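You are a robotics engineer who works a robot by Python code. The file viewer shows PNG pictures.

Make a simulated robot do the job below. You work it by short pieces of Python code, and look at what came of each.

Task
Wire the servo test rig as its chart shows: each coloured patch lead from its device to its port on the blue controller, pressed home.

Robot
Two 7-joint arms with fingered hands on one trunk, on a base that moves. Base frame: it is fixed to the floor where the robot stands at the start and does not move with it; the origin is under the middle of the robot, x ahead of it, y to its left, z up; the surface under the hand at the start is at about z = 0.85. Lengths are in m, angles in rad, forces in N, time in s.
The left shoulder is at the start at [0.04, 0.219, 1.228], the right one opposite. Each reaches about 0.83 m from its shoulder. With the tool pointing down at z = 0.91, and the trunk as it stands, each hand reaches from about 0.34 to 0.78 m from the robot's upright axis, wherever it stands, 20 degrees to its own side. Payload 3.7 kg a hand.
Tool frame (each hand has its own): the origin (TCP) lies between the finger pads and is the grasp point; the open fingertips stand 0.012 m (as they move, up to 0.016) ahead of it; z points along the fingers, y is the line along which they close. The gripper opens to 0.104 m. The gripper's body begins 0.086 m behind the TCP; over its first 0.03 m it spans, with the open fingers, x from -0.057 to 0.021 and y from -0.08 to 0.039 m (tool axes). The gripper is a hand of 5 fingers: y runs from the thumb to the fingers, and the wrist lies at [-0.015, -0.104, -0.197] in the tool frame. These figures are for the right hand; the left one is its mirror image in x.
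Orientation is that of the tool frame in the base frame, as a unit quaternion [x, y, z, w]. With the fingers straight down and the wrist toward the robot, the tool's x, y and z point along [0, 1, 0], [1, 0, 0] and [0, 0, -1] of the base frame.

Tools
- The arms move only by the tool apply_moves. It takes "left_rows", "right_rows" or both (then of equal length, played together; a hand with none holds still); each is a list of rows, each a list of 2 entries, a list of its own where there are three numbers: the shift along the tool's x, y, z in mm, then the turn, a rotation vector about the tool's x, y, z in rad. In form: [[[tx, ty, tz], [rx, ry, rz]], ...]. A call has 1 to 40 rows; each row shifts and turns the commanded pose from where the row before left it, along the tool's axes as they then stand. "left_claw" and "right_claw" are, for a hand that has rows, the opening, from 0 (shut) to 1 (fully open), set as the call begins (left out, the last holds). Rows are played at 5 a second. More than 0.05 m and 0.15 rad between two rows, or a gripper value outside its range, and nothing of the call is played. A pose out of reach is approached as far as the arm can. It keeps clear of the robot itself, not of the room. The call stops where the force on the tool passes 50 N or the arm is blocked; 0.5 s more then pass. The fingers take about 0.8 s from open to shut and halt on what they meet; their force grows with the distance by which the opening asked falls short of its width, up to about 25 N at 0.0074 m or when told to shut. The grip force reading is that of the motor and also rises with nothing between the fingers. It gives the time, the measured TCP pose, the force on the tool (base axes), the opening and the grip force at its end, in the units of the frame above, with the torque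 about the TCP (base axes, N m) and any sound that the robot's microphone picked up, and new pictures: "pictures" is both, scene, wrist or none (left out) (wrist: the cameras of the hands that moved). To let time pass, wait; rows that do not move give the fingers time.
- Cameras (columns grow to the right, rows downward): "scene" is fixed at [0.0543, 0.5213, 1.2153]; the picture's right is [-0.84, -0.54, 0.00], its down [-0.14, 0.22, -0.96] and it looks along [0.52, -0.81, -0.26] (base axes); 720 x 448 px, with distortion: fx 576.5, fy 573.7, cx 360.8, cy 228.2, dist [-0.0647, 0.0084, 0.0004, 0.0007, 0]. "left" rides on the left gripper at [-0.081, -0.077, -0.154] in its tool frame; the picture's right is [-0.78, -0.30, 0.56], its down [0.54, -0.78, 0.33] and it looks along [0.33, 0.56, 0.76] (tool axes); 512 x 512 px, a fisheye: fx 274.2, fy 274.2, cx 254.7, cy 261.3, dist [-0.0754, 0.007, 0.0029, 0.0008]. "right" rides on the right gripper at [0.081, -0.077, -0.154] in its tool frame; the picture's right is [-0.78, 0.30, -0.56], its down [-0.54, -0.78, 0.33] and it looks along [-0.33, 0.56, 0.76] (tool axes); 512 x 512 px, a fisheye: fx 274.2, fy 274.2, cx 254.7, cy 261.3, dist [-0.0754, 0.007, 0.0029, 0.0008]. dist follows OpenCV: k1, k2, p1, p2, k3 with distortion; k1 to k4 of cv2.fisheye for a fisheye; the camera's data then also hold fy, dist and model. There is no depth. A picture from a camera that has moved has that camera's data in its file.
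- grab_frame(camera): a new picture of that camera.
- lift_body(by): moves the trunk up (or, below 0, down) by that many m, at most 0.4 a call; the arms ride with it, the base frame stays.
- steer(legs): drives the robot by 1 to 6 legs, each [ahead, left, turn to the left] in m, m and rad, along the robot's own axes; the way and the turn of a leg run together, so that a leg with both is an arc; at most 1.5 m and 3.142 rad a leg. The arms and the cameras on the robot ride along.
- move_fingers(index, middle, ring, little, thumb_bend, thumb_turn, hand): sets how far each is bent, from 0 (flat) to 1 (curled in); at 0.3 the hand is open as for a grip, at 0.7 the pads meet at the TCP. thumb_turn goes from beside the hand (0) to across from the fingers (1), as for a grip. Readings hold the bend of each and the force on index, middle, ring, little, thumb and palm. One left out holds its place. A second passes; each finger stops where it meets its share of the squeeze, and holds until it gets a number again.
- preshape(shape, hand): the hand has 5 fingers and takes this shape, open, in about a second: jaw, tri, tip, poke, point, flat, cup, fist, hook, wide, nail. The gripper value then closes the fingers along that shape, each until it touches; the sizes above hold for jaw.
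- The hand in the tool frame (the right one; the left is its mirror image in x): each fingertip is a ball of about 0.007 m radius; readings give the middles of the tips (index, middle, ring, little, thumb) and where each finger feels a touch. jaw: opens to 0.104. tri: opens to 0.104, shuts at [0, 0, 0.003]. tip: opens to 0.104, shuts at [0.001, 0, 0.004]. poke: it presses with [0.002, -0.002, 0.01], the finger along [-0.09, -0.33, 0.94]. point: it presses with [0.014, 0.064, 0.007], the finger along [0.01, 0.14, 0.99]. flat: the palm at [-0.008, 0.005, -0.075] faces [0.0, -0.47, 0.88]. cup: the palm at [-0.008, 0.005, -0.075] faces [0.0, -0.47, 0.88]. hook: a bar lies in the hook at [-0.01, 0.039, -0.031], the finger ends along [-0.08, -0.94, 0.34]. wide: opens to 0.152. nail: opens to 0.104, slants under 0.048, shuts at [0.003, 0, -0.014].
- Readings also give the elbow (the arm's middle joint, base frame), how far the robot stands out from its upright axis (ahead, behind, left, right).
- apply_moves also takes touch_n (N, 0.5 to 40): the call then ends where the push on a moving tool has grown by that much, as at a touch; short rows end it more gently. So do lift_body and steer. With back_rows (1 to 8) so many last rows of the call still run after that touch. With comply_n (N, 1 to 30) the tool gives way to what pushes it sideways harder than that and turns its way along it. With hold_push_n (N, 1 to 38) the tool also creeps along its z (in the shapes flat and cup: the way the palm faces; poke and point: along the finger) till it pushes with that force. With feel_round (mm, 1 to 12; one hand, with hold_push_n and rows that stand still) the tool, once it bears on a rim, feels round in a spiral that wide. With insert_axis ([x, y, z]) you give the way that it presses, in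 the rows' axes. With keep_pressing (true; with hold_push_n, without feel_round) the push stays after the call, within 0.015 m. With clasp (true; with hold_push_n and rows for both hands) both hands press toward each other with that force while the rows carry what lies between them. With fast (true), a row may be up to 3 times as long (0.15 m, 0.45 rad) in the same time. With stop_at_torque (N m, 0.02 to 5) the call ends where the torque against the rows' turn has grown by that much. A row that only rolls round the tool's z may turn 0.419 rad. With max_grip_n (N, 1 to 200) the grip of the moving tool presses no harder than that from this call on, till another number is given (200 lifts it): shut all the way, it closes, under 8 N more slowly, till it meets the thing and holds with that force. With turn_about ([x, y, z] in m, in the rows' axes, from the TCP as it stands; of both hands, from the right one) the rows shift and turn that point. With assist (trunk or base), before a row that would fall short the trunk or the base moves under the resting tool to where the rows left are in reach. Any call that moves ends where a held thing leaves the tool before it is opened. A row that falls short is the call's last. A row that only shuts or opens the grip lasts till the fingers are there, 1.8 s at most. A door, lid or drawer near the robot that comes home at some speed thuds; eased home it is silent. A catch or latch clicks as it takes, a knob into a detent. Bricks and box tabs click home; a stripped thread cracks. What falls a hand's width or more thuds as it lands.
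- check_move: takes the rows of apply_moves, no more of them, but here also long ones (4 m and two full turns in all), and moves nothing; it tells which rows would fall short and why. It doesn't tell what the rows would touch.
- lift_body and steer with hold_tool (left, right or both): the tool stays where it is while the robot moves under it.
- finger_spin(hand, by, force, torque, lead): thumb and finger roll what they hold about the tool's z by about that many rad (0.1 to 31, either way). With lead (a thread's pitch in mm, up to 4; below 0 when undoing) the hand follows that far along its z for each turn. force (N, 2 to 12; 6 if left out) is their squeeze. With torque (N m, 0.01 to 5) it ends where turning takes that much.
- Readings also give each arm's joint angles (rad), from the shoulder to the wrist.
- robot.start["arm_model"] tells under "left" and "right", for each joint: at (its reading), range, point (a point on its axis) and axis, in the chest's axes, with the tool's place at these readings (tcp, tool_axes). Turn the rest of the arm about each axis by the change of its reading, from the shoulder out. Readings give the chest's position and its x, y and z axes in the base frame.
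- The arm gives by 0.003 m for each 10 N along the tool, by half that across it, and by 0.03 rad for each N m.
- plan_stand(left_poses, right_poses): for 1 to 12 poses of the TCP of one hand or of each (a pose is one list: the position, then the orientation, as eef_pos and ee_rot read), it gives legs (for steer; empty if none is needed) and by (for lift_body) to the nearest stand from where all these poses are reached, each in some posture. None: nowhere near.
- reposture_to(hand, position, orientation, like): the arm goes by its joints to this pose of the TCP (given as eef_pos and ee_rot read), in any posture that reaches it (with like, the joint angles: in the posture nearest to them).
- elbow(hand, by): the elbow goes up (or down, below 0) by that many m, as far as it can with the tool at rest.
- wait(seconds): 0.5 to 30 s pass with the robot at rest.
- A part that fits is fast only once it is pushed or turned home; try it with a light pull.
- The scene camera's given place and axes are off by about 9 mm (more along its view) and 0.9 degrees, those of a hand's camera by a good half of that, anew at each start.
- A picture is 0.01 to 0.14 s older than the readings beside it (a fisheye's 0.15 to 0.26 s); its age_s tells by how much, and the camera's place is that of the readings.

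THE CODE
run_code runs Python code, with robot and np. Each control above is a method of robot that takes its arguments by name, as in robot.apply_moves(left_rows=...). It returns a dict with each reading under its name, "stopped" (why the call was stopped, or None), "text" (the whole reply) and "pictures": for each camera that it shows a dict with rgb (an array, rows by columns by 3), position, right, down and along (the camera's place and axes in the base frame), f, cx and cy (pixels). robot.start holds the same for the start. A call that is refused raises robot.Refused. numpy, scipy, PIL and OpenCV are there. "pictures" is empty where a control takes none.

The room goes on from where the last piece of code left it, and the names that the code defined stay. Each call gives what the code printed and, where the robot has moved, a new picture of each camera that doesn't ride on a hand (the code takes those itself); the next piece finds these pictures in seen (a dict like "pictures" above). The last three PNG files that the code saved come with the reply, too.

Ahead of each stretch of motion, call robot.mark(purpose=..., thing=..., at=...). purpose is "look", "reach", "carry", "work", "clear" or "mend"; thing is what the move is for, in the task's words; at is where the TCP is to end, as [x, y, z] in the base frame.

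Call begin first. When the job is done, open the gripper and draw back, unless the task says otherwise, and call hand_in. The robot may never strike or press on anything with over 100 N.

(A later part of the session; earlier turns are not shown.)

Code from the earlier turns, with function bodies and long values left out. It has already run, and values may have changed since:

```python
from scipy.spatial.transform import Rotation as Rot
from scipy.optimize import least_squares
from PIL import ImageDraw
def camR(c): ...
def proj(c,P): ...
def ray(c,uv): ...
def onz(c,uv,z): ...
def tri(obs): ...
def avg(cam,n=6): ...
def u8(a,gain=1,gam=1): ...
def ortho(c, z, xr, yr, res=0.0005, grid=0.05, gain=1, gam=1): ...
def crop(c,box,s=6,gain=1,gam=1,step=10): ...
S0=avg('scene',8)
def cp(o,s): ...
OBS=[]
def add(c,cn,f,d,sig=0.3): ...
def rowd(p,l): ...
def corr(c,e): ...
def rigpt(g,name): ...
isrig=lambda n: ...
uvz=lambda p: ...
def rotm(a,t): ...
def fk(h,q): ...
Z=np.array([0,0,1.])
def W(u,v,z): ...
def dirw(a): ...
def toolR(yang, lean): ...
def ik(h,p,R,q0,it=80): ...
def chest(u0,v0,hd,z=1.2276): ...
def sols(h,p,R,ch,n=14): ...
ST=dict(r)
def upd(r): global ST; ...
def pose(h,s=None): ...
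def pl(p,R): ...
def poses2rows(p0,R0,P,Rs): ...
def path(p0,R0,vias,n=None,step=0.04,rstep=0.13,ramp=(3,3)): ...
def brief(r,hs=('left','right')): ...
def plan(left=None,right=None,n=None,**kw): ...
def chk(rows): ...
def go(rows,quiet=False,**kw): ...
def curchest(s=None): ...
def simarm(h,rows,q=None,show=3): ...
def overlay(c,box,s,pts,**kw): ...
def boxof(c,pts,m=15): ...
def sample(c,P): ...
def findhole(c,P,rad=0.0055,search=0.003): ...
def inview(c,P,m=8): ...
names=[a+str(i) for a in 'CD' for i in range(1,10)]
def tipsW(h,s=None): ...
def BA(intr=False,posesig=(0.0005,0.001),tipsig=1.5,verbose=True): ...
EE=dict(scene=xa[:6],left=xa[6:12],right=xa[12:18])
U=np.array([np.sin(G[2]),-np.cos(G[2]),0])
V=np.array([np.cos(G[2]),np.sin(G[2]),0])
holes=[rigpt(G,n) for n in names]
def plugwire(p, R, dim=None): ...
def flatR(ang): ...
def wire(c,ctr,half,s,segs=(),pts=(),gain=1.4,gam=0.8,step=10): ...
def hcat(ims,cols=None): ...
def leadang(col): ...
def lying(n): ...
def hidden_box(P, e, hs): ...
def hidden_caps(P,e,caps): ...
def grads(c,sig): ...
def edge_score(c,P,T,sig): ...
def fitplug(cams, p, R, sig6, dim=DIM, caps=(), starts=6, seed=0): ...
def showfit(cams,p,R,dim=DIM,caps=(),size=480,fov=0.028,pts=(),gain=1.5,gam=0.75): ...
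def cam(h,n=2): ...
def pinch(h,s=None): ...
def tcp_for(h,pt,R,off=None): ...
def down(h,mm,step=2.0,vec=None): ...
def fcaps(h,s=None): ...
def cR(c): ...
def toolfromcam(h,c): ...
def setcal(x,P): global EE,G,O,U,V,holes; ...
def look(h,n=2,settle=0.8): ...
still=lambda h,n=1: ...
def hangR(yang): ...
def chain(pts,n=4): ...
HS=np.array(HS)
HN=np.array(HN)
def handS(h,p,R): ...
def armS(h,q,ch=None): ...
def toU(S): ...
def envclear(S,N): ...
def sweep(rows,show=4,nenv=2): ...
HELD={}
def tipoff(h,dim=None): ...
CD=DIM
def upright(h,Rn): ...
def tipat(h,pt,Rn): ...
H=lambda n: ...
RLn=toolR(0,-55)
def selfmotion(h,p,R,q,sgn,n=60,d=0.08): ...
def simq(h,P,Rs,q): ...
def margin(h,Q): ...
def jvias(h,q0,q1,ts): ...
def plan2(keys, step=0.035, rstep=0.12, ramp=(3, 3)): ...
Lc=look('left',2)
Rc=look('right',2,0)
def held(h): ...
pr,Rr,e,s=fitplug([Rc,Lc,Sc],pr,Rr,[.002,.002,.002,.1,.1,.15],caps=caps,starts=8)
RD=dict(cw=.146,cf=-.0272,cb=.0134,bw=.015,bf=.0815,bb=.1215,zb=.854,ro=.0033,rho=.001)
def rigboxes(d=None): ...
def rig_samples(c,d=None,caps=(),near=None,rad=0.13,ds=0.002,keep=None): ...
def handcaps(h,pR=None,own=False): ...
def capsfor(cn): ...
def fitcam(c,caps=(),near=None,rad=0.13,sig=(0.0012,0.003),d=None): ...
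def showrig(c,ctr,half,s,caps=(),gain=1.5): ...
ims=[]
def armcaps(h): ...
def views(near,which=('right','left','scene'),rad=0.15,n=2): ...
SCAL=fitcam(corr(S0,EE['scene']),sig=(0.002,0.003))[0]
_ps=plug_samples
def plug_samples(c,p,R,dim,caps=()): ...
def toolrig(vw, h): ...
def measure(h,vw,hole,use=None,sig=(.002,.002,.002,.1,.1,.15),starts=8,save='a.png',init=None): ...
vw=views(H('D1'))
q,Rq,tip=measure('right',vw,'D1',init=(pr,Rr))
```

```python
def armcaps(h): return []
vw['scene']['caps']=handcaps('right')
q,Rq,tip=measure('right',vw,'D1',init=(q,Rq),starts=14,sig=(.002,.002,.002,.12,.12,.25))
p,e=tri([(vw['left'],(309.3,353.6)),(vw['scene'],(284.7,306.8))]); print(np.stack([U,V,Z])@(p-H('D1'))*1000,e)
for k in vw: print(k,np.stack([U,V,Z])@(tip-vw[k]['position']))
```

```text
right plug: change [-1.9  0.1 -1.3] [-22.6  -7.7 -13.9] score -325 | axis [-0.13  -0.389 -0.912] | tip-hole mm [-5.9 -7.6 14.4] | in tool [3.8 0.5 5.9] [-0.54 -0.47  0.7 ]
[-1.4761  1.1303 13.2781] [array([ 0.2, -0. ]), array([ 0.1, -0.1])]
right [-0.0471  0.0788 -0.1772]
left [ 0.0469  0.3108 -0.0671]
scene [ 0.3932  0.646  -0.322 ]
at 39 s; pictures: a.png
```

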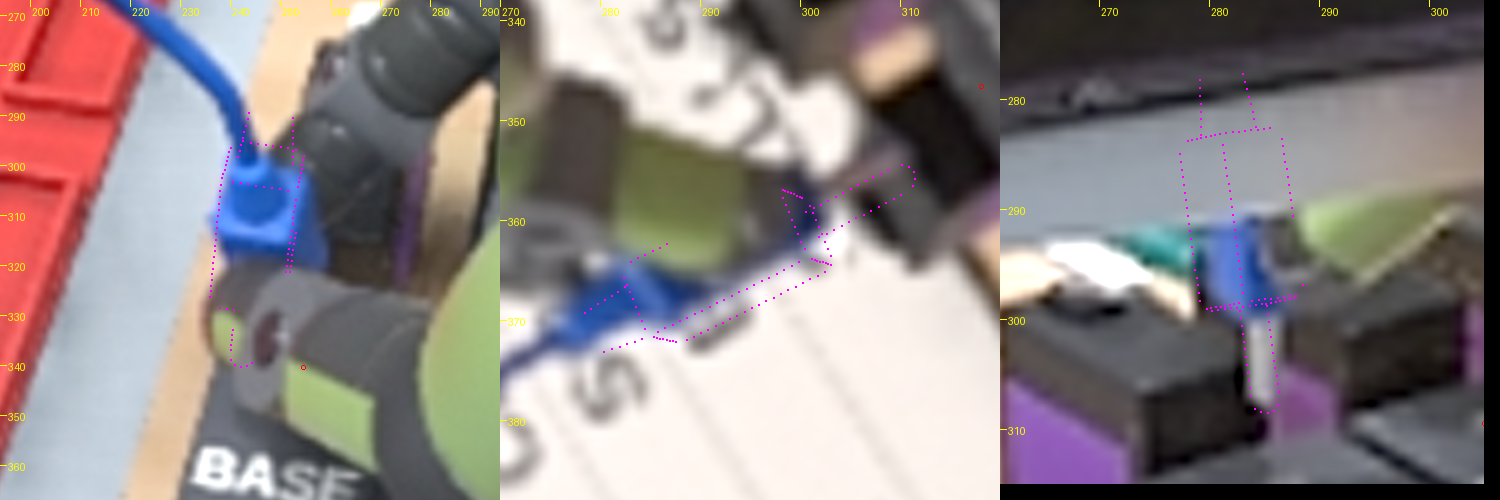

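```python
def feat(k,d=None):
    d=d or CD
    if isinstance(k,str): return np.array([0,0,dict(tip=d['L']/2+d['pin']-d['pr'],neck=d['L']/2,rear=-d['L']/2,boot=-d['L']/2-d['boot'],mid=0)[k]])
    return np.array(k)*[d['h']/2-.0003,d['w']/2-.0003,d['L']/2-.0003]
def report(h,vw,hole,q,Rq,save='a.png',store=True):
    p,R=toolrig(vw,h); M=np.stack([U,V,Z]); tip=q+Rq[:,2]*(CD['L']/2+CD['pin'])
    if store: HELD[h]=(R.T@(q-p),R.T@Rq)
    print(h,'axis',np.round(M@Rq[:,2],3),'| tip-hole mm',np.round(M@(tip-H(hole))*1000,1),'| in tool',np.round(R.T@(q-p)*1000,1),np.round(R.T@Rq[:,2],2),'y',np.round(R.T@Rq[:,1],2))
    if save: hcat(showfit(list(vw.values()),q,Rq,CD,size=500,fov=0.032,pts=holes)).save(save)
    return q,Rq,tip
def pointfit(h,vw,hole,pts,init=None,sig=(.002,.002,.003,.12,.12,.2),**kw):
    p,R=toolrig(vw,h); p0,R0=init or (p+R@HELD[h][0],R@HELD[h][1]); sig=np.array(sig)
    ps=lambda x:(p0+R0@(x*sig)[:3],R0@Rot.from_rotvec((x*sig)[3:]).as_matrix())
    def res(x):
        q,Rq=ps(x); return np.r_[np.concatenate([(proj(vw[a[0]],q+Rq@feat(a[1]))-a[2])/(a[3] if len(a)>3 else .4) for a in pts]),x]
    so=least_squares(res,np.zeros(6),loss='soft_l1'); q,Rq=ps(so.x)
    print('resid',[(a[0][0],a[1],list(np.round(proj(vw[a[0]],q+Rq@feat(a[1]))-a[2],1))) for a in pts].__repr__().replace('np.float64',''))
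    return report(h,vw,hole,q,Rq,**kw)
q,Rq,tip=pointfit('right',vw,'D1',[('left','tip',(309.3,353.6),.3),('scene','tip',(284.7,306.8),.25),('scene','neck',(284.6,298.8),.5),('left','neck',(302.0,357.8),.6),('left','boot',(276.0,371.5),.6),('right','rear',(245.8,306.8),.6),('right','boot',(243.3,301.3),.8)],init=held('right') if False else (pr,Rr))
```

```text
resid [('l', 'tip', [(0.2), (-0.1)]), ('s', 'tip', [(-0.0), (-0.2)]), ('s', 'neck', [(0.0), (-0.1)]), ('l', 'neck', [(-1.2), (0.8)]), ('l', 'boot', [(1.9), (-0.3)]), ('r', 'rear', [(-0.2), (0.6)]), ('r', 'boot', [(0.4), (-1.5)])]
right axis [-0.016  0.03  -0.999] | tip-hole mm [-1.4  1.6 11.4] | in tool [ 1.9 -0.7  5.1] [-0.68 -0.05  0.73] y [ 0.   -1.   -0.07]
at 39 s; pictures: a.png
```

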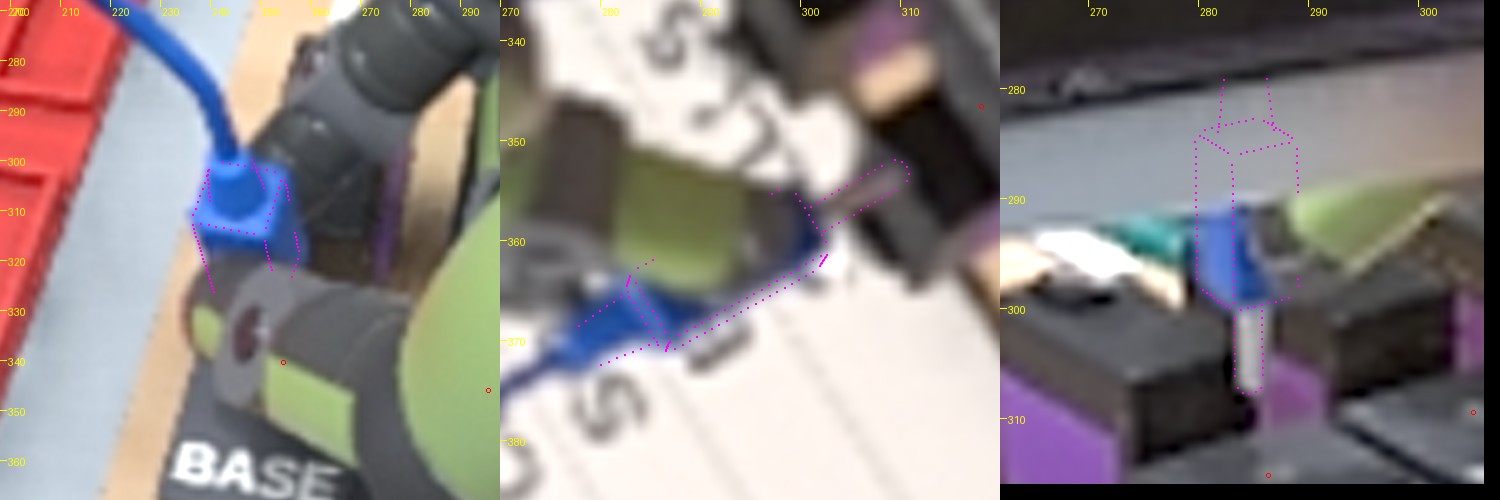

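```python
M3=lambda:np.stack([U,V,Z])
def nudge(h,d_mm,rot=None,about=None,n=None):
    # relative move in rig axes (mm), with an optional world turn about a point
    p,R=pose(h); d=M3().T@np.array(d_mm,float)/1000; rot=np.zeros(3) if rot is None else np.array(rot); about=p if about is None else about
    n=n or int(max(2,np.ceil(np.linalg.norm(d)/0.005),np.ceil(np.linalg.norm(rot)/0.05))); P=[];Rs=[]
    for k in range(1,n+1):
        D=Rot.from_rotvec(rot*k/n).as_matrix(); P.append(about+D@(p-about)+d*k/n); Rs.append(D@R)
    return {h+'_rows':poses2rows(p,R,P,Rs)}
def uprot(Rq):
    a=Rq[:,2]; v=np.cross(a,-Z); return v/np.linalg.norm(v)*np.arccos(np.clip(a@-Z,-1,1))
robot.mark(purpose='work',thing='blue patch lead into BASE',at=list(map(float,pose('right')[0]-Z*0.025)))
r=go(nudge('right',(1.3,-1.5,-8.4)))
vw=views(H('D1'))
def predict(h,vw,hole,**kw):
    p,R=toolrig(vw,h); return report(h,vw,hole,p+R@HELD[h][0],R@HELD[h][1],store=False,**kw)
q,Rq,tip=predict('right',vw,'D1')
def tipzoom(vw,pt,hole,ks=None,size=500):
    ims=[]
    for k in ks or vw:
        c=vw[k]; half=int(max(10,c['f']*0.016/np.linalg.norm(pt-c['position']))); s=size//(2*half)
        ims.append(wire(c,pt,half,s,pts=[pt,H(hole)],gain=1.7,gam=0.75,step=5))
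    return hcat(ims)
tipzoom(vw,tip-Rq[:,2]*CD['pr'],'D1',['left','scene']).save('b.png')
```

```text
t 39.9 stopped: None
  > left_touch: [[0.0003, 0.0033, 0.0043], -, -, -, [0.0034, -0.0061, 0.0031]]
  > right_touch: [[0.0013, 0.0054, 0.0044], -, -, -, [0.0012, -0.0065, 0.0028]]
  > right joints allow a turn about the tool's z of: [1.92, -5.76]
  right uvz [-0.1215  0.1076  0.9104] F [-0.   0.7 -0.8] T [-0.    0.04 -0.02] open 0.008 grip 11.6 ff [10.2, 0.0, 0.0, 0.0, 10.3, 0.0] 
     q [0.333, 0.674, -0.784, 2.084, 0.093, -0.955, 1.693] elbow [ 0.281 -0.131  0.99 ] tips [0.0011, 0.0082, 0.0042] [0.0, -0.0115, 0.003]
  cam right [-1.1 -3.3 -1.4  1.1 -0.7  0.3] 376
  cam left [0.2 0.3 0.6 1.6 2.9 1.5] 716
right axis [-0.016  0.029 -0.999] | tip-hole mm [-1.1  1.   5.7] | in tool [ 1.9 -0.7  5.1] [-0.68 -0.05  0.73] y [ 0.   -1.   -0.07]
at 40 s; pictures: scene, a.png, b.png
```

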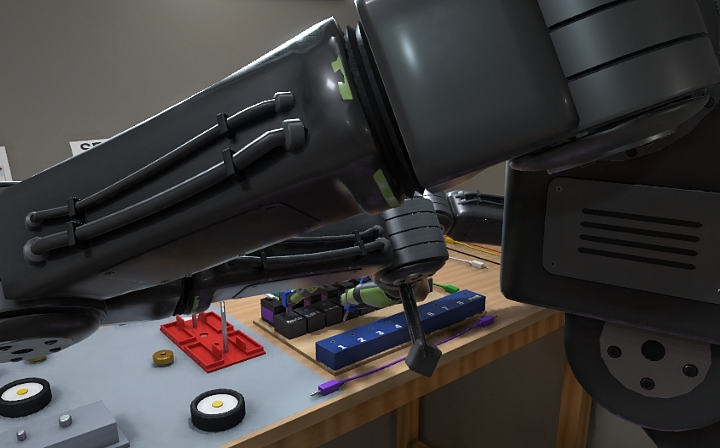

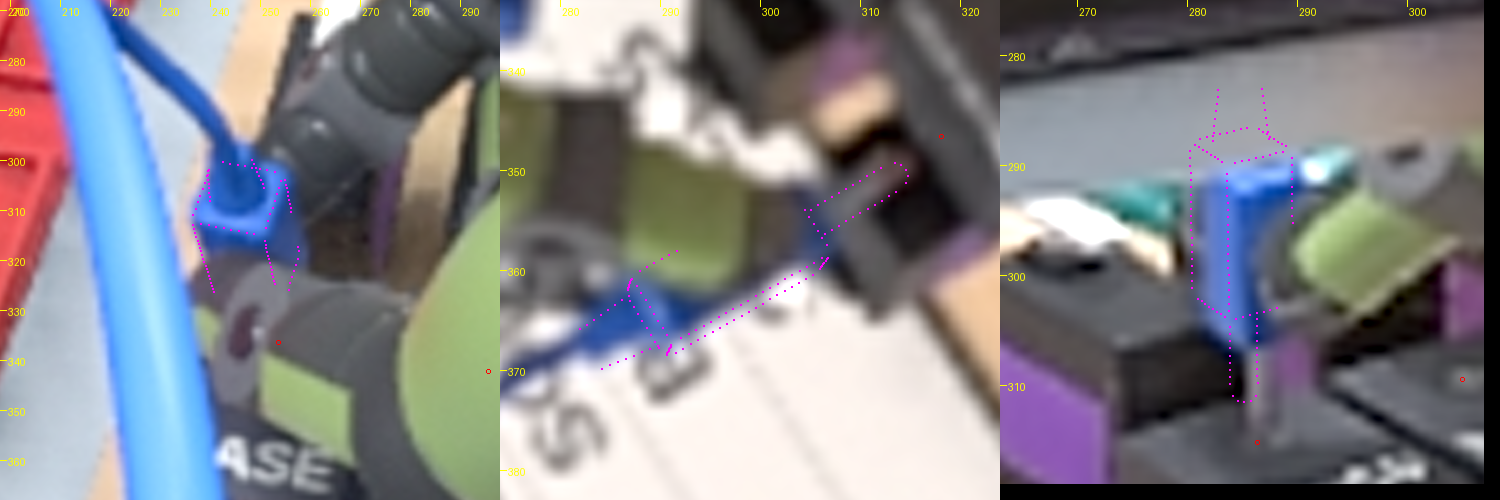

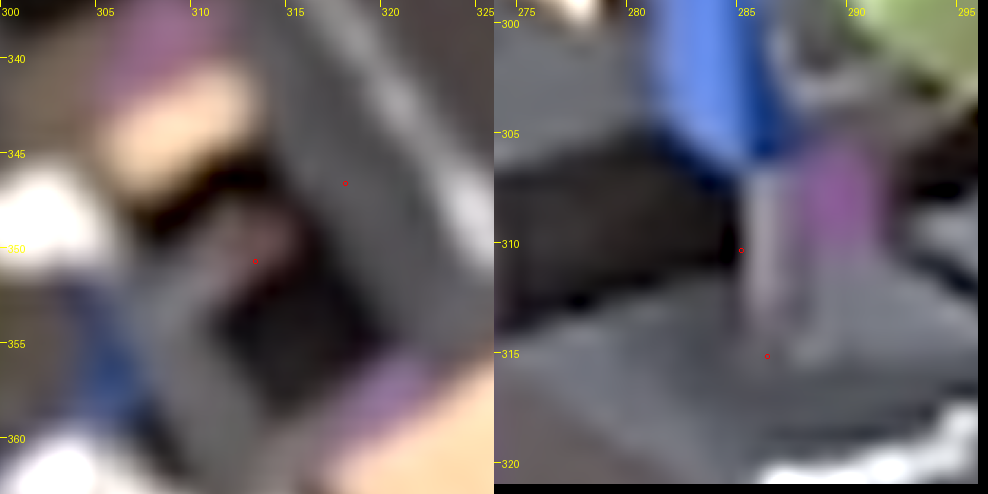

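```python
SCAL=fitcam(corr(S0,EE['scene']),sig=(0.002,0.003))[0]; Sb=corr(S0,EE['scene'])
for n in names:
    uv,s,o=findhole(Sb,H(n),search=0.0015); clk=[ob[3] for ob in OBS if ob[0] is S0 and ob[2]==n][0]
    print(n,np.round(uv,2),round(s,2),'click',np.round(clk-uv,2),'BA',np.round(proj(Sb,H(n))-uv,2),'edge',np.round(proj(SCAL,H(n))-uv,2))
for S in (SCAL,Sb):
    p,e=tri([(vw['left'],(313.6,349.6)),(S,(286.6,313.0))]); print(M3()@(p-H('D1'))*1000,e)
```

```text
C1 [332.4  341.09] 0.72 click [-0.06  0.08] BA [0.04 0.12] edge [-0.45  0.34]
C2 [351.85 334.  ] 0.66 click [-0.02 -0.  ] BA [0.03 0.22] edge [-0.43  0.4 ]
C3 [370.32 327.61] 0.44 click [ 0.18 -0.11] BA [ 0.04 -0.03] edge [-0.38  0.1 ]
C4 [387.91 321.23] 0.4 click [-0.08 -0.06] BA [0.04 0.01] edge [-0.35  0.1 ]
C5 [406.2  314.99] 0.4 click [-1.53  0.18] BA [-1.51  0.21] edge [-1.87  0.26]
C6 [420.65 310.05] 0.61 click [-0.15 -0.39] BA [-0.01 -0.63] edge [-0.34 -0.61]
C7 [435.68 303.97] 0.71 click [0.15 0.03] BA [ 0.17 -0.06] edge [-0.14 -0.08]
C8 [450.28 298.91] 0.65 click [ 0.22 -0.08] BA [ 0.09 -0.27] edge [-0.19 -0.33]
C9 [464.34 293.58] 0.71 click [-0.01  0.09] BA [-0.11  0.01] edge [-0.37 -0.07]
D1 [286.98 315.16] 0.75 click [0.02 0.01] BA [ 0.02 -0.03] edge [-0.53  0.06]
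D2 [305.75 309.19] 0.44 click [0.09 0.15] BA [-0.14  0.25] edge [-0.66  0.3 ]
D3 [323.46 304.  ] 0.53 click [ 0.04 -0.17] BA [-0.07 -0.01] edge [-0.55  0.  ]
D4 [340.24 298.93] 0.6 click [ 0.26 -0.1 ] BA [ 0.16 -0.15] edge [-0.29 -0.18]
D5 [356.64 293.9 ] 0.53 click [ 0.02 -0.06] BA [ 0.04 -0.12] edge [-0.38 -0.18]
D6 [371.03 288.93] 0.39 click [1.14 0.07] BA [1.25 0.05] edge [ 0.86 -0.04]
D7 [387.04 283.95] 0.7 click [0.12 0.39] BA [0.18 0.43] edge [-0.19  0.32]
D8 [401.62 279.97] 0.37 click [-0.28  0.2 ] BA [-0.07 -0.01] edge [-0.41 -0.15]
D9 [415.27 275.94] 0.75 click [-0.1   0.06] BA [ 0.03 -0.22] edge [-0.3  -0.39]
[-1.3905 -3.9102  6.4937] [array([ 1.1, -0.1]), array([ 0.3, -0.9])]
[-1.1992 -2.213   5.928 ] [array([ 1.2, -0.1]), array([ 0.4, -1. ])]
at 40 s; pictures: none, as the robot has not moved
```

```python
SCAL=Sb
rows=nudge('right',(-0.15,-1.0,-0.5),n=1); rows['right_rows']+=down('right',19,1.0)['right_rows']
z0=uvz(pose('right')[0])
r=go(rows,touch_n=3.0); print('went',uvz(pose('right')[0])-z0)
Lc=look('left',2); Sc=look('scene',3,0)
def holezoom(cs,hole,size=500,fov=0.03,dz=0.012):
    ims=[]
    for c in cs:
        pt=H(hole)+Z*dz; half=int(max(10,c['f']*fov/np.linalg.norm(pt-c['position']))); s=size//(2*half)
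        ims.append(wire(c,pt,half,s,pts=[H(hole)],gain=1.7,gam=0.75,step=5 if s>10 else 10))
    return hcat(ims)
holezoom([Lc,Sc],'D1').save('a.png')
```

```text
t 42.5 stopped: stopped in row 10 (right hand): the force on the tool changed by as much as was asked; the commanded pose now lies on the row's line, as far along as the tool got
  > left_touch: [[0.0004, 0.0042, 0.0038], -, -, -, [0.0029, -0.0063, 0.0023]]
  > right_touch: [[0.0009, 0.0049, 0.004], -, -, -, [0.0005, -0.0059, 0.0032]]
  > right joints allow a turn about the tool's z of: [1.92, -5.76]
  > stopped in row 10 (right hand): the force on the tool changed by as much as was asked; the commanded pose now lies on the row's line, as far along as the tool got
  right uvz [-0.1218  0.1053  0.903 ] F [0.  0.6 0.5] T [-0.02  0.01  0.01] open 0.0068 grip 18.7 ff [16.9, 0.0, 0.1, 0.0, 16.9, 0.0] 
     q [0.321, 0.668, -0.784, 2.072, 0.08, -0.937, 1.695] elbow [ 0.282 -0.136  0.989] tips [0.0011, 0.0082, 0.0042] [0.0008, -0.0106, 0.0027]
went [ 0.001  -0.002  -0.0063]
at 43 s; pictures: scene, a.png
```

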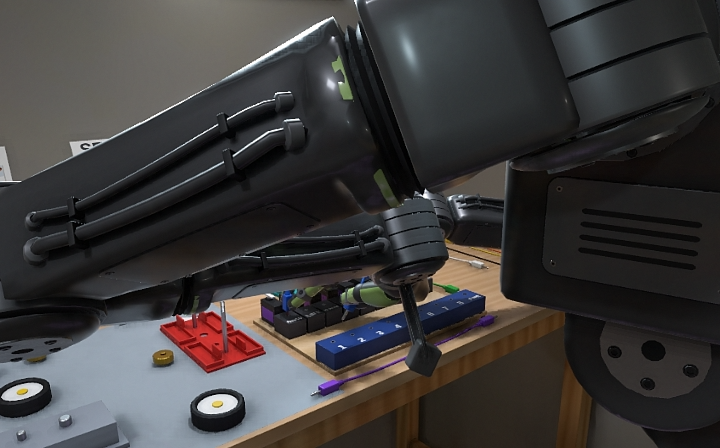

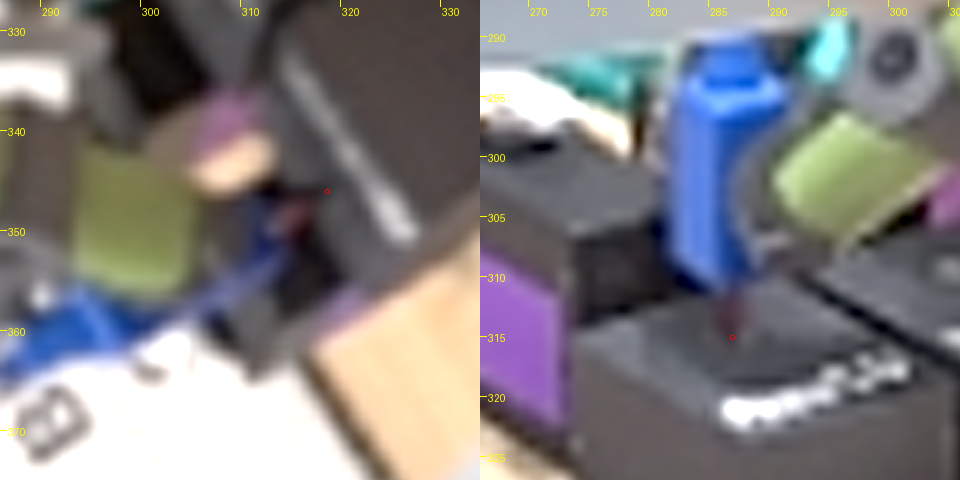

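```python
z0=uvz(pose('right')[0])
r=go(down('right',11,1.0),touch_n=12.0); print('went',uvz(pose('right')[0])-z0)
Lc=look('left',2); Sc=look('scene',3,0)
holezoom([Lc,Sc],'D1').save('a.png')
```

```text
t 45.2 stopped: None
  > left_touch: [[0.0007, 0.0026, 0.0037], -, -, -, [0.0041, -0.0073, 0.0026]]
  > right_touch: [[0.0017, 0.0044, 0.0037], -, -, -, [0.0025, -0.006, 0.003]]
  > right joints allow a turn about the tool's z of: [1.92, -5.76]
  right uvz [-0.1221  0.1062  0.8978] F [-0.   0.4  7.9] T [ 0.05  0.04 -0.02] open 0.0054 grip 25.3 ff [25.9, 0.0, 0.0, 0.0, 24.2, 0.0] 
     q [0.302, 0.667, -0.778, 2.056, 0.059, -0.908, 1.698] elbow [ 0.284 -0.141  0.987] tips [0.0013, 0.0092, 0.0042] [0.0023, -0.0101, 0.0018]
went [-0.0003  0.001  -0.0052]
at 45 s; pictures: scene, a.png
```

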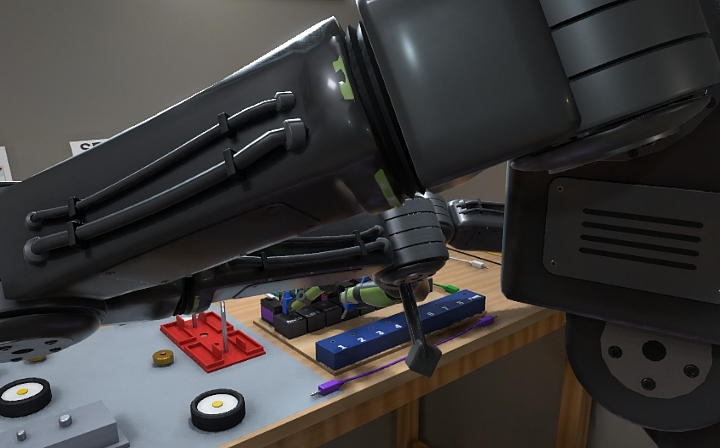

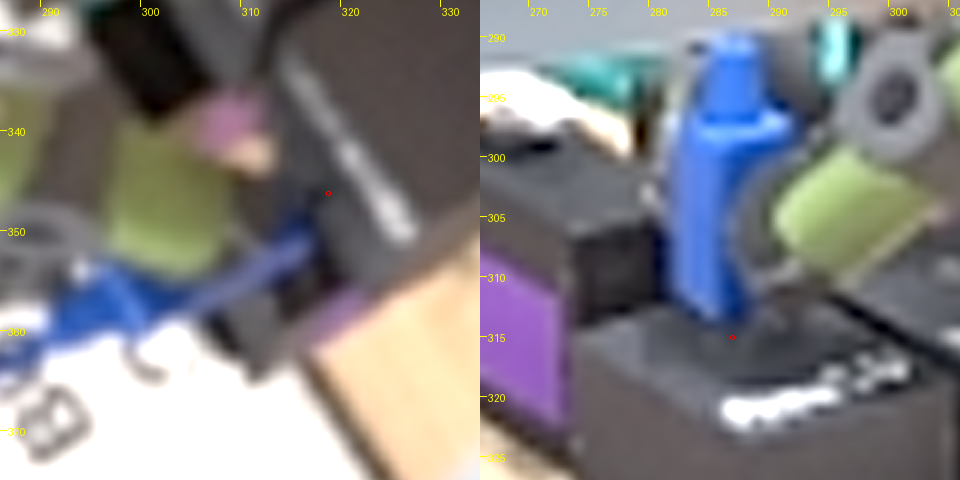

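```python
z0=uvz(pose('right')[0])
r=go(down('right',7,1.0),touch_n=9.0,max_grip_n=20); print('went',uvz(pose('right')[0])-z0)
Lc=look('left',2); Sc=look('scene',3,0)
holezoom([Lc,Sc],'D1').save('a.png')
```

```text
t 46.7 stopped: None
  > left_touch: [[0.001, 0.0036, 0.004], -, -, -, [0.0044, -0.0072, 0.0026]]
  > right_touch: [[0.0007, 0.0054, 0.0042], -, -, -, [0.0018, -0.005, 0.0014]]
  > right joints allow a turn about the tool's z of: [2.094, -5.76]
  > heard: snap
  right uvz [-0.1219  0.1067  0.8925] F [-1.2  2.2 10.4] T [-0.    0.08  0.  ] open 0.0061 grip 20.1 ff [22.3, 0.1, 0.0, 0.0, 19.5, 0.0] 
     q [0.293, 0.66, -0.78, 2.042, 0.047, -0.892, 1.7] elbow [ 0.281 -0.143  0.986] tips [0.0009, 0.0092, 0.0032] [0.0023, -0.0101, 0.0018]
went [ 0.0002  0.0005 -0.0053]
at 47 s; pictures: scene, a.png
```

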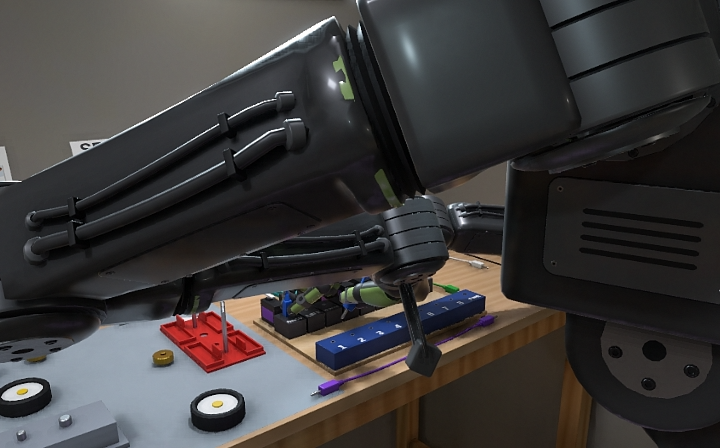

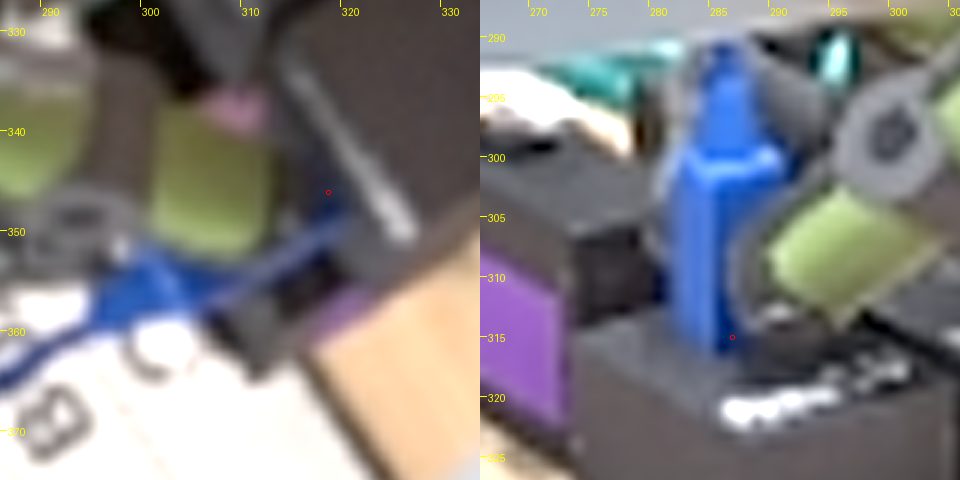

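```python
z0=uvz(pose('right')[0])
rows=down('right',-8,2.0); rows['right_rows']+=still('right',3)['right_rows']
r=go(rows); print('went',uvz(pose('right')[0])-z0)
Sc=look('scene',3,0.5)
holezoom([Sc],'D1').save('a.png')
```

```text
t 48.2 stopped: None
  > left_mean force: [-0.36, -0.17, -0.12]
  > left_touch: [[0.0001, 0.0036, 0.0037], -, -, -, [0.004, -0.0075, 0.0031]]
  > right_mean force: [1.96, 1.16, 2.05]
  > right_touch: [[0.0014, 0.0054, 0.0043], -, -, -, [0.0011, -0.0058, 0.0033]]
  > right joints allow a turn about the tool's z of: [1.92, -5.76]
  right uvz [-0.121   0.1074  0.8952] F [-1.2  1.5  1.9] T [ 0.01  0.03 -0.03] open 0.006 grip 19.8 ff [20.2, 0.0, 0.0, 0.1, 18.4, 0.0] 
     q [0.3, 0.661, -0.78, 2.049, 0.059, -0.909, 1.693] elbow [ 0.281 -0.141  0.988] tips [0.0009, 0.0092, 0.0032] [0.0015, -0.0099, 0.0012]
went [0.0009 0.0007 0.0027]
at 48 s; pictures: scene, a.png
```

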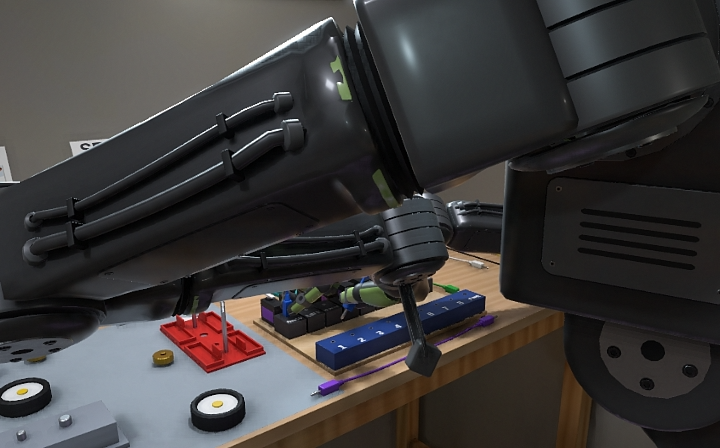

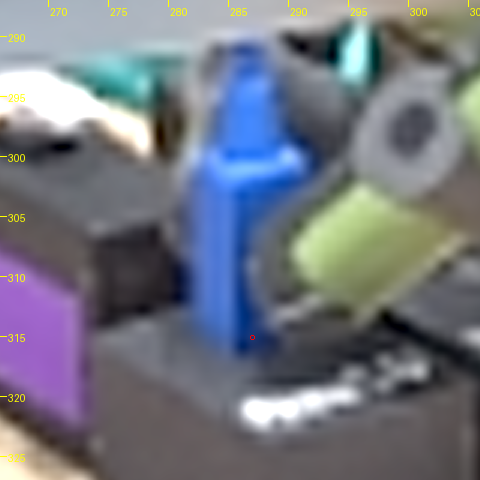

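```python
rows=down('right',-5,2.5); rows['right_rows']+=still('right',3)['right_rows']
r=go(rows); print('went',uvz(pose('right')[0])-z0)
Sc=look('scene',3,0.5)
holezoom([Sc],'D1').save('a.png')
```

```text
t 49.3 stopped: None
  > left_mean force: [0.08, 0.23, -0.23]
  > left_touch: [[0.0009, 0.0027, 0.0043], -, -, -, [0.0039, -0.0073, 0.0034]]
  > right_mean force: [2.85, 1.64, -4.48]
  > right_touch: [[0.0004, 0.005, 0.0043], -, -, -, [-0.0001, -0.0066, 0.0031]]
  > right joints allow a turn about the tool's z of: [1.92, -5.76]
  right uvz [-0.123   0.1056  0.8956] F [-2.4  2.4 -3.5] T [ 0.   -0.04 -0.04] open 0.0059 grip 19.8 ff [19.5, 0.0, 0.0, 0.1, 17.3, 0.0] 
     q [0.304, 0.66, -0.78, 2.056, 0.066, -0.923, 1.689] elbow [ 0.281 -0.141  0.988] tips [0.0009, 0.0092, 0.0032] [0.0002, -0.01, 0.0017]
went [-0.001  -0.0011  0.0031]
at 49 s; pictures: scene, a.png
```

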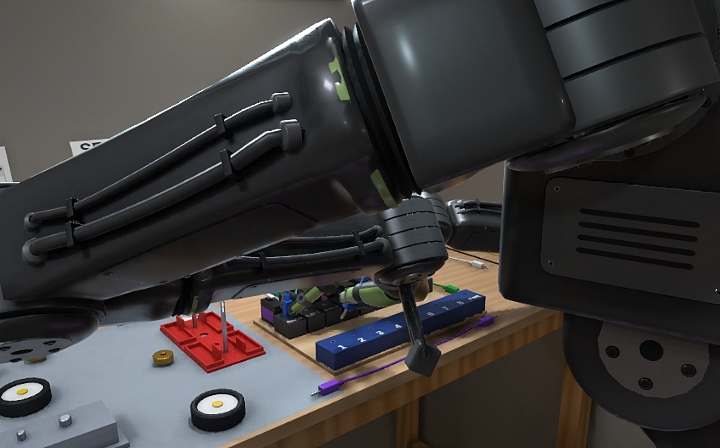

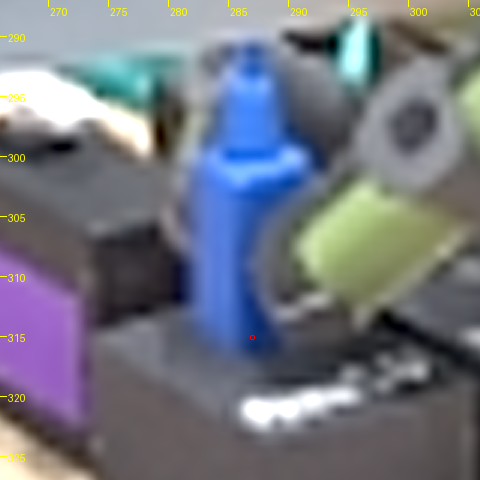

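```python
p,R=pose('right')
robot.mark(purpose='clear',thing='blue patch lead at BASE',at=list(map(float,W(.16,.08,.96))))
r=go(down('right',3,1.5),right_claw=0.2,quiet=True)
r=go(still('right',1))
p,R=pose('right')
rows=plan(right=[(p-R[:,2]*0.025,R),(W(-.03,.105,.955),R),(W(.16,.08,.96),R)],step=0.035); sweep(rows,show=0)
r=go(rows)
print(r['left_fingertips'],r['left_finger forces'])
Lc=look('left',2); Rc=look('right',2,0); Sc=look('scene',3,0)
crop(Lc,(130,200,380,450),4,gain=1.5,gam=0.8,step=10).save('a.png')
crop(Rc,(0,200,312,512),3,gain=1.3,gam=0.8,step=20).save('b.png')
crop(Sc,(240,230,420,380),5,gain=1.4,gam=0.8,step=10).save('c.png')
```

```text
t 50.9 stopped: None
  > left_mean force: [-0.1, 0.11, -0.04]
  > left_touch: [[0.0008, 0.0031, 0.0042], -, -, -, [0.0036, -0.0074, 0.0036]]
  > right_mean force: [-0.92, -0.11, 1.38]
  > right_touch: [[-0.0053, 0.0208, 0.0077], -, -, -, -]
  > right joints allow a turn about the tool's z of: [1.92, -5.76]
  right uvz [-0.1218  0.1056  0.8965] F [-0.2 -0.6  0.3] T [ 0.05  0.   -0.04] open 0.0215 grip 0.0 ff [1.3, 0.0, 0.1, 0.0, 0.0, 0.1] 
     q [0.302, 0.66, -0.778, 2.056, 0.065, -0.918, 1.689] elbow [ 0.281 -0.141  0.988] tips [0.0, 0.0173, 0.0048] [0.0001, -0.0172, 0.0025]
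[(0.012, ('right', 'horn'), ('little', 0)), (0.012, ('right', 'servo'), ('index', 0)), (0.013, ('right', 'dev'), ('thumb', 0)), (0.018, ('right', 'wall'), ('arm', 11))]
t 54.9 stopped: None
  > left_touch: [[0.001, 0.0034, 0.0042], -, -, -, [0.0043, -0.0073, 0.003]]
  > right joints allow a turn about the tool's z of: [0.0, 0.0]
  right uvz [0.1585 0.0812 0.9591] F [-0.6  0.2  0.4] T [-0.04 -0.02 -0.01] open 0.0211 grip 0.0 ff [0.1, 0.0, 0.1, 0.1, 0.0, 0.0] 
     q [0.976, 1.801, -1.644, 2.178, -0.695, -0.124, 2.985] elbow [ 0.446 -0.233  1.255] tips [0.0, 0.0173, 0.0048] [0.0001, -0.0172, 0.0025]
[[-0.0008, 0.0069, 0.0035], [0.0077, -0.0034, -0.0588], [0.0248, -0.0041, -0.0667], [0.0365, -0.0057, -0.0698], [0.0057, -0.0121, 0.0021]] [10.3, 0.0, 0.0, 0.0, 10.3, 0.0]
at 55 s; pictures: scene, a.png, b.png, c.png
```

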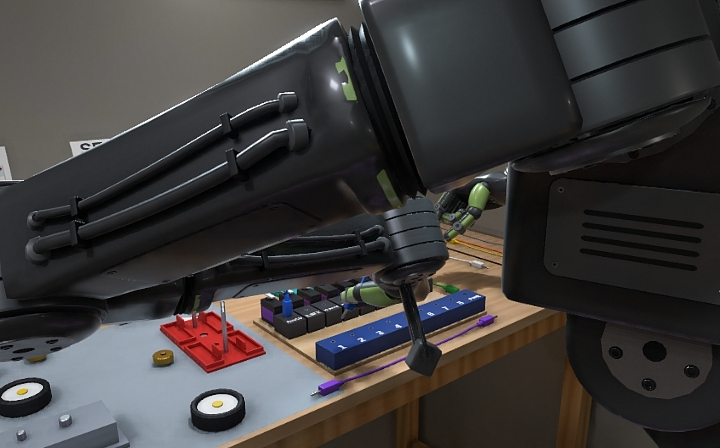

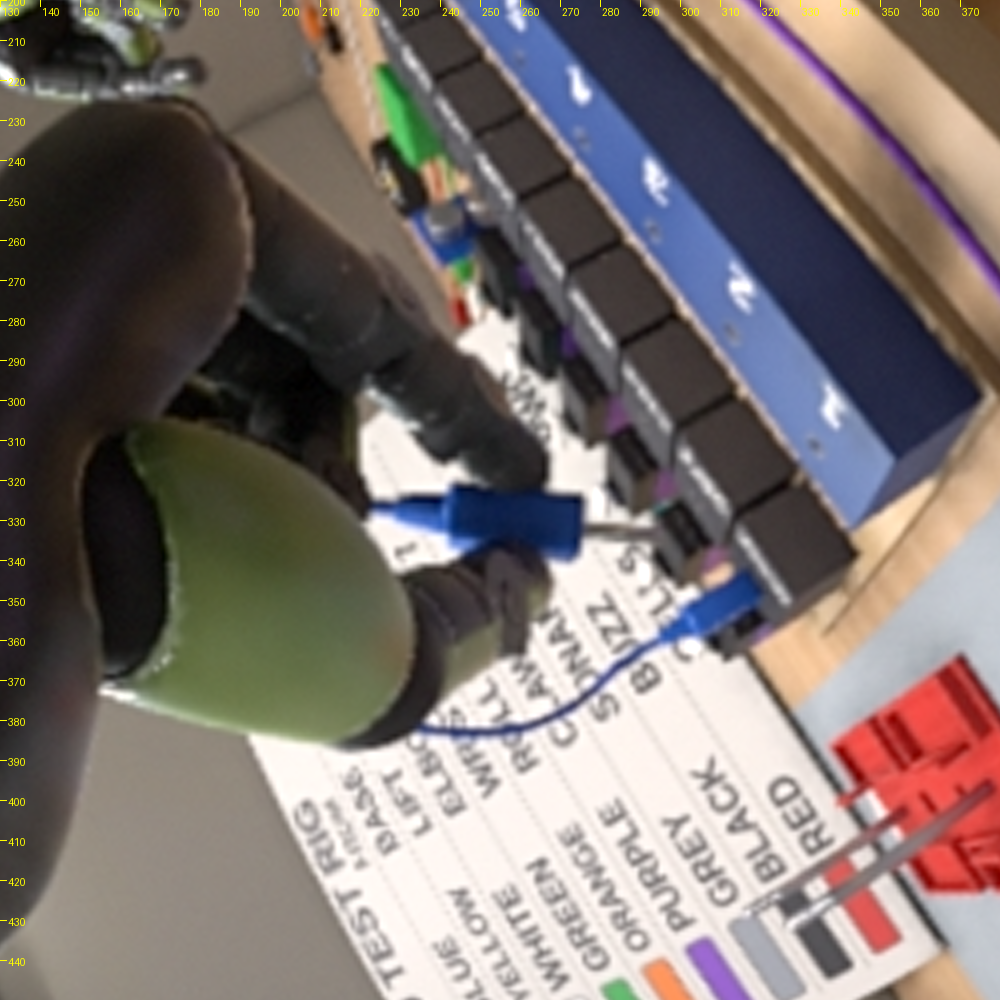

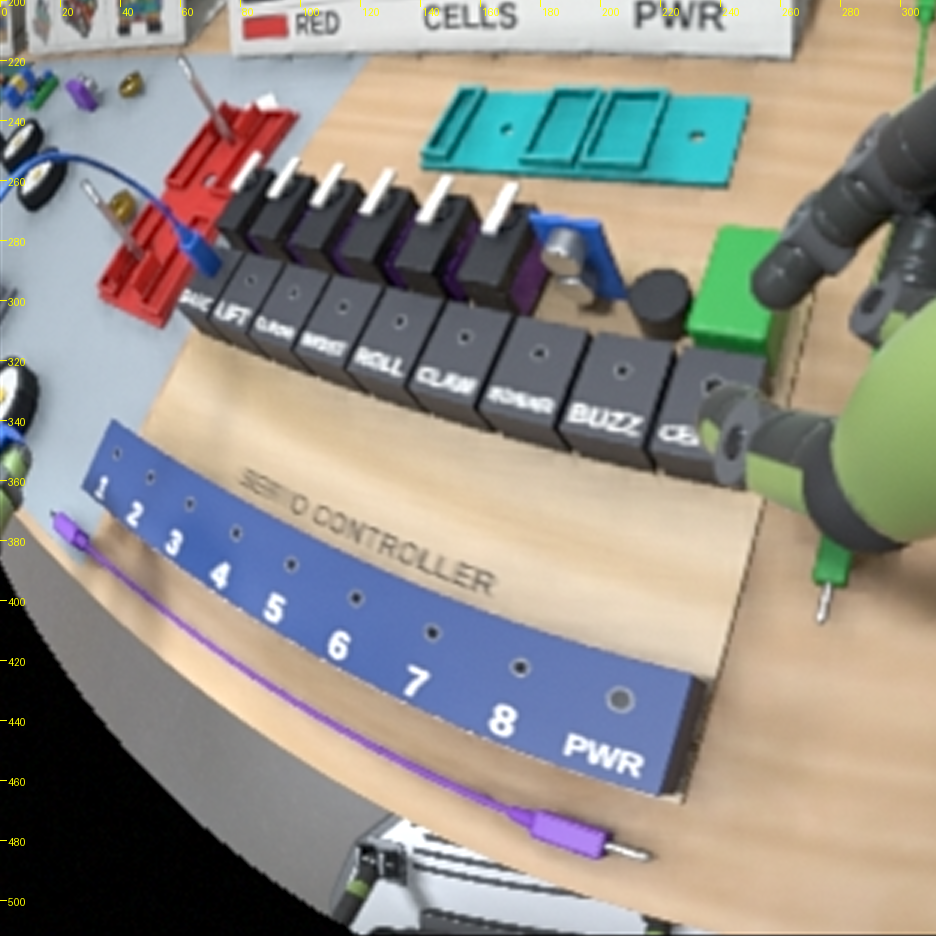

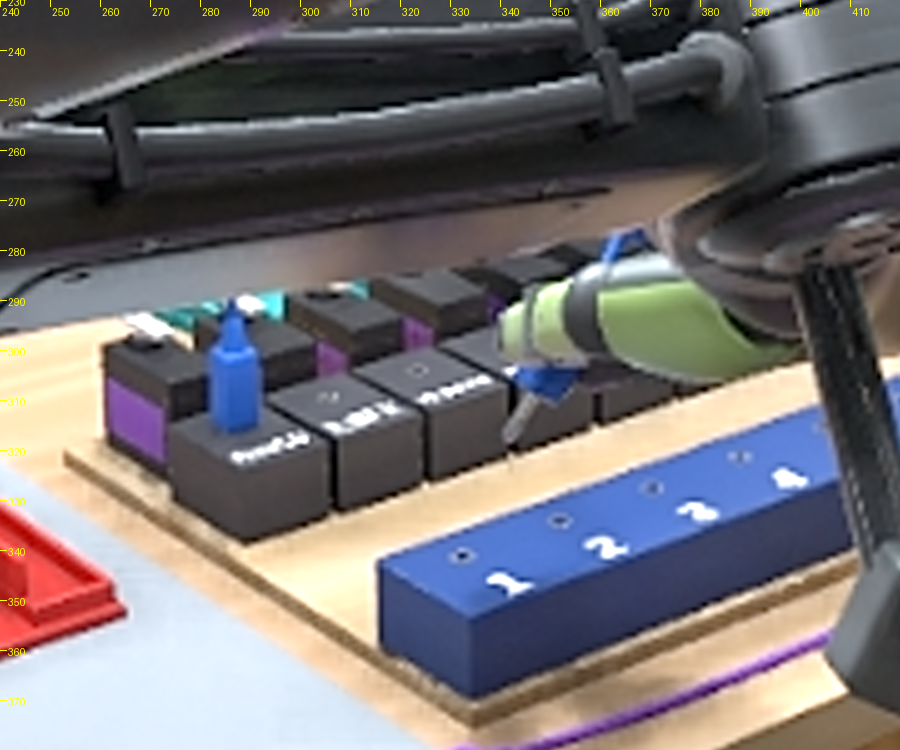

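```python
robot.mark(purpose='carry',thing='blue patch lead to port 3',at=list(map(float,H('C3')+Z*0.035)))
r=go(still('left',3),left_claw=0.0,max_grip_n=5)
Lc=look('left',2); Rc=look('right',2,0); Sc=look('scene',3,0)
hcat([crop(Lc,(220,290,320,370),7,gain=1.6,gam=0.75),crop(Sc,(330,270,390,330),9,gain=1.5,gam=0.75)]).save('a.png')
r=upd(robot.wait(seconds=1.0)); brief(r,['left'])
```

```text
t 55.9 stopped: None
  > left_mean force: [-0.15, 0.13, -0.05]
  > left_touch: [[0.0007, 0.0037, 0.0046], -, -, -, [0.003, -0.0075, 0.003]]
  > right_mean force: [0.24, 0.05, 0.26]
  > left joints allow a turn about the tool's z of: [2.443, -2.967]
  left uvz [-0.1168 -0.0356  0.9458] F [ 0.4  0.7 -0.4] T [0.   0.02 0.  ] open 0.0037 grip 5.8 ff [6.1, 0.0, 0.1, 0.1, 6.0, 0.1] 
     q [1.164, 0.478, -1.88, 2.361, -0.038, -1.087, -0.056] elbow [-0.489 -0.184  1.108] tips [-0.0019, 0.0073, 0.0035] [0.0053, -0.0135, 0.0027]
t 57.0 stopped: None
  > left_mean force: [0.18, 0.0, 0.02]
  > left_touch: [[-0.0002, 0.0031, 0.0037], -, -, -, [0.0041, -0.0078, 0.0032]]
  > right_mean force: [0.01, 0.08, -0.38]
  left uvz [-0.1168 -0.0356  0.9458] F [0.6 0.3 0.2] T [-0.01  0.03  0.  ] open 0.0037 grip 5.0 ff [5.9, 0.1, 0.0, 0.1, 6.0, 0.1] 
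     q [1.164, 0.478, -1.88, 2.361, -0.038, -1.087, -0.056] elbow [-0.489 -0.184  1.108] tips [-0.0019, 0.0073, 0.0035] [0.0053, -0.0135, 0.0027]
at 57 s; pictures: scene, a.png
```

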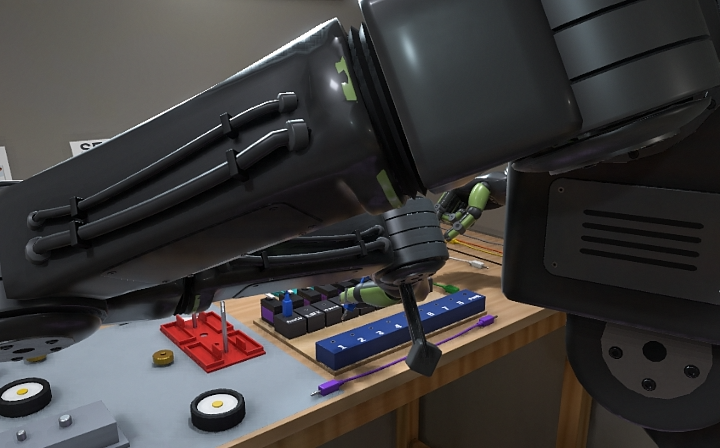

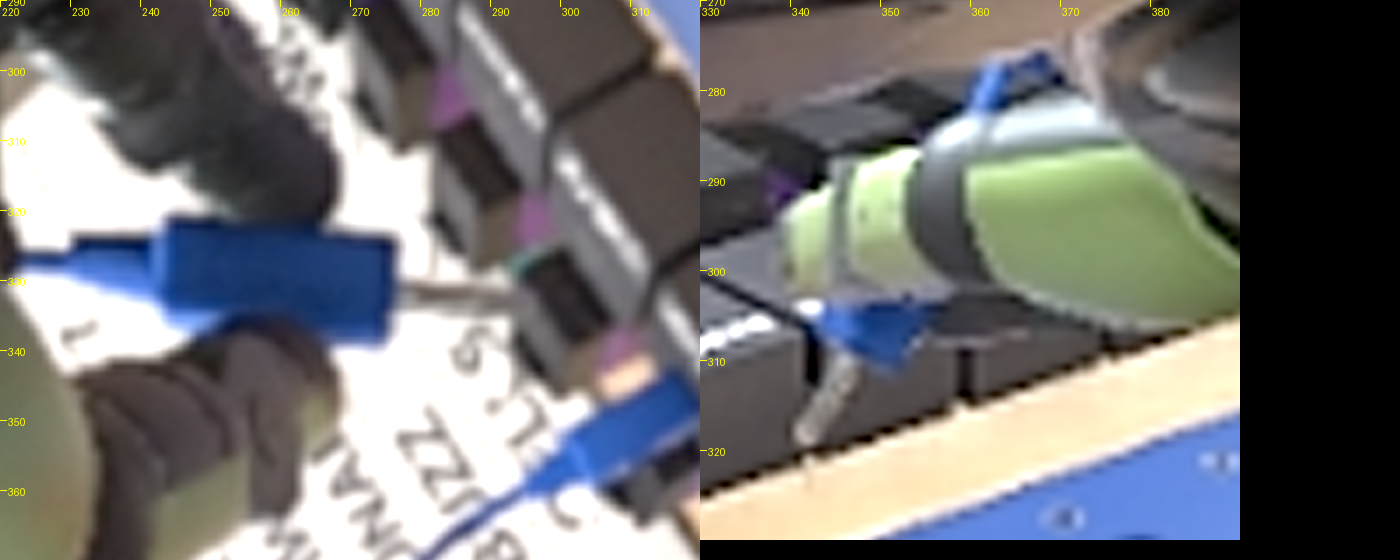

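```python
def plainviews(which=('right','left','scene'),n=2,settle=0.8):
    out={}
    for i,h in enumerate(which):
        c=look(h,n+(h=='scene'),settle if i==0 else 0); f=dict(c); f['caps']=capsfor(h); f['name']=h; f['unfit']=c; out[h]=f
    return out
vw=plainviews(('left','scene'))
p,R=pose('left'); R0_=R@Rot.from_rotvec([0,0,0]).as_matrix()@(RLn.T@hangR(0))
q,Rq,tip=pointfit('left',vw,'C3',[('left','tip',(291.5,332.6),.6),('left','neck',(276,331.2),.5),('left','rear',(243.5,328.2),.6),('left','boot',(230.3,327.7),.5),('scene','tip',(342,317.8),.4),('scene','neck',(347.2,308.3),.6)],init=(p+R@np.array([-.002,-.002,.0036]),R0_),sig=(.002,.002,.003,.4,.15,.25),save=None)
q,Rq,tip=measure('left',vw,'C3',use=['left'],init=(q,Rq),sig=(.001,.001,.001,.04,.04,.2),starts=3)
```

```text
resid [('l', 'tip', [(1.1), (-0.0)]), ('l', 'neck', [(-0.5), (0.3)]), ('l', 'rear', [(0.3), (0.6)]), ('l', 'boot', [(0.4), (-0.2)]), ('s', 'tip', [(0.7), (-1.1)]), ('s', 'neck', [(0.7), (0.1)])]
left axis [-0.51   0.215 -0.833] | tip-hole mm [-68.4 -26.6  43.2] | in tool [ 1.8 -2.3  3.8] [-0.68 -0.34  0.65] y [-0.29  0.94  0.18]
left plug: change [-0.2 -0.6 -0.1] [-0.2 -1.3 -3.5] score -216 | axis [-0.509  0.193 -0.839] | tip-hole mm [-68.9 -27.4  43.4] | in tool [ 1.9 -2.9  3.5] [-0.7  -0.33  0.63]
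at 57 s; pictures: a.png
```

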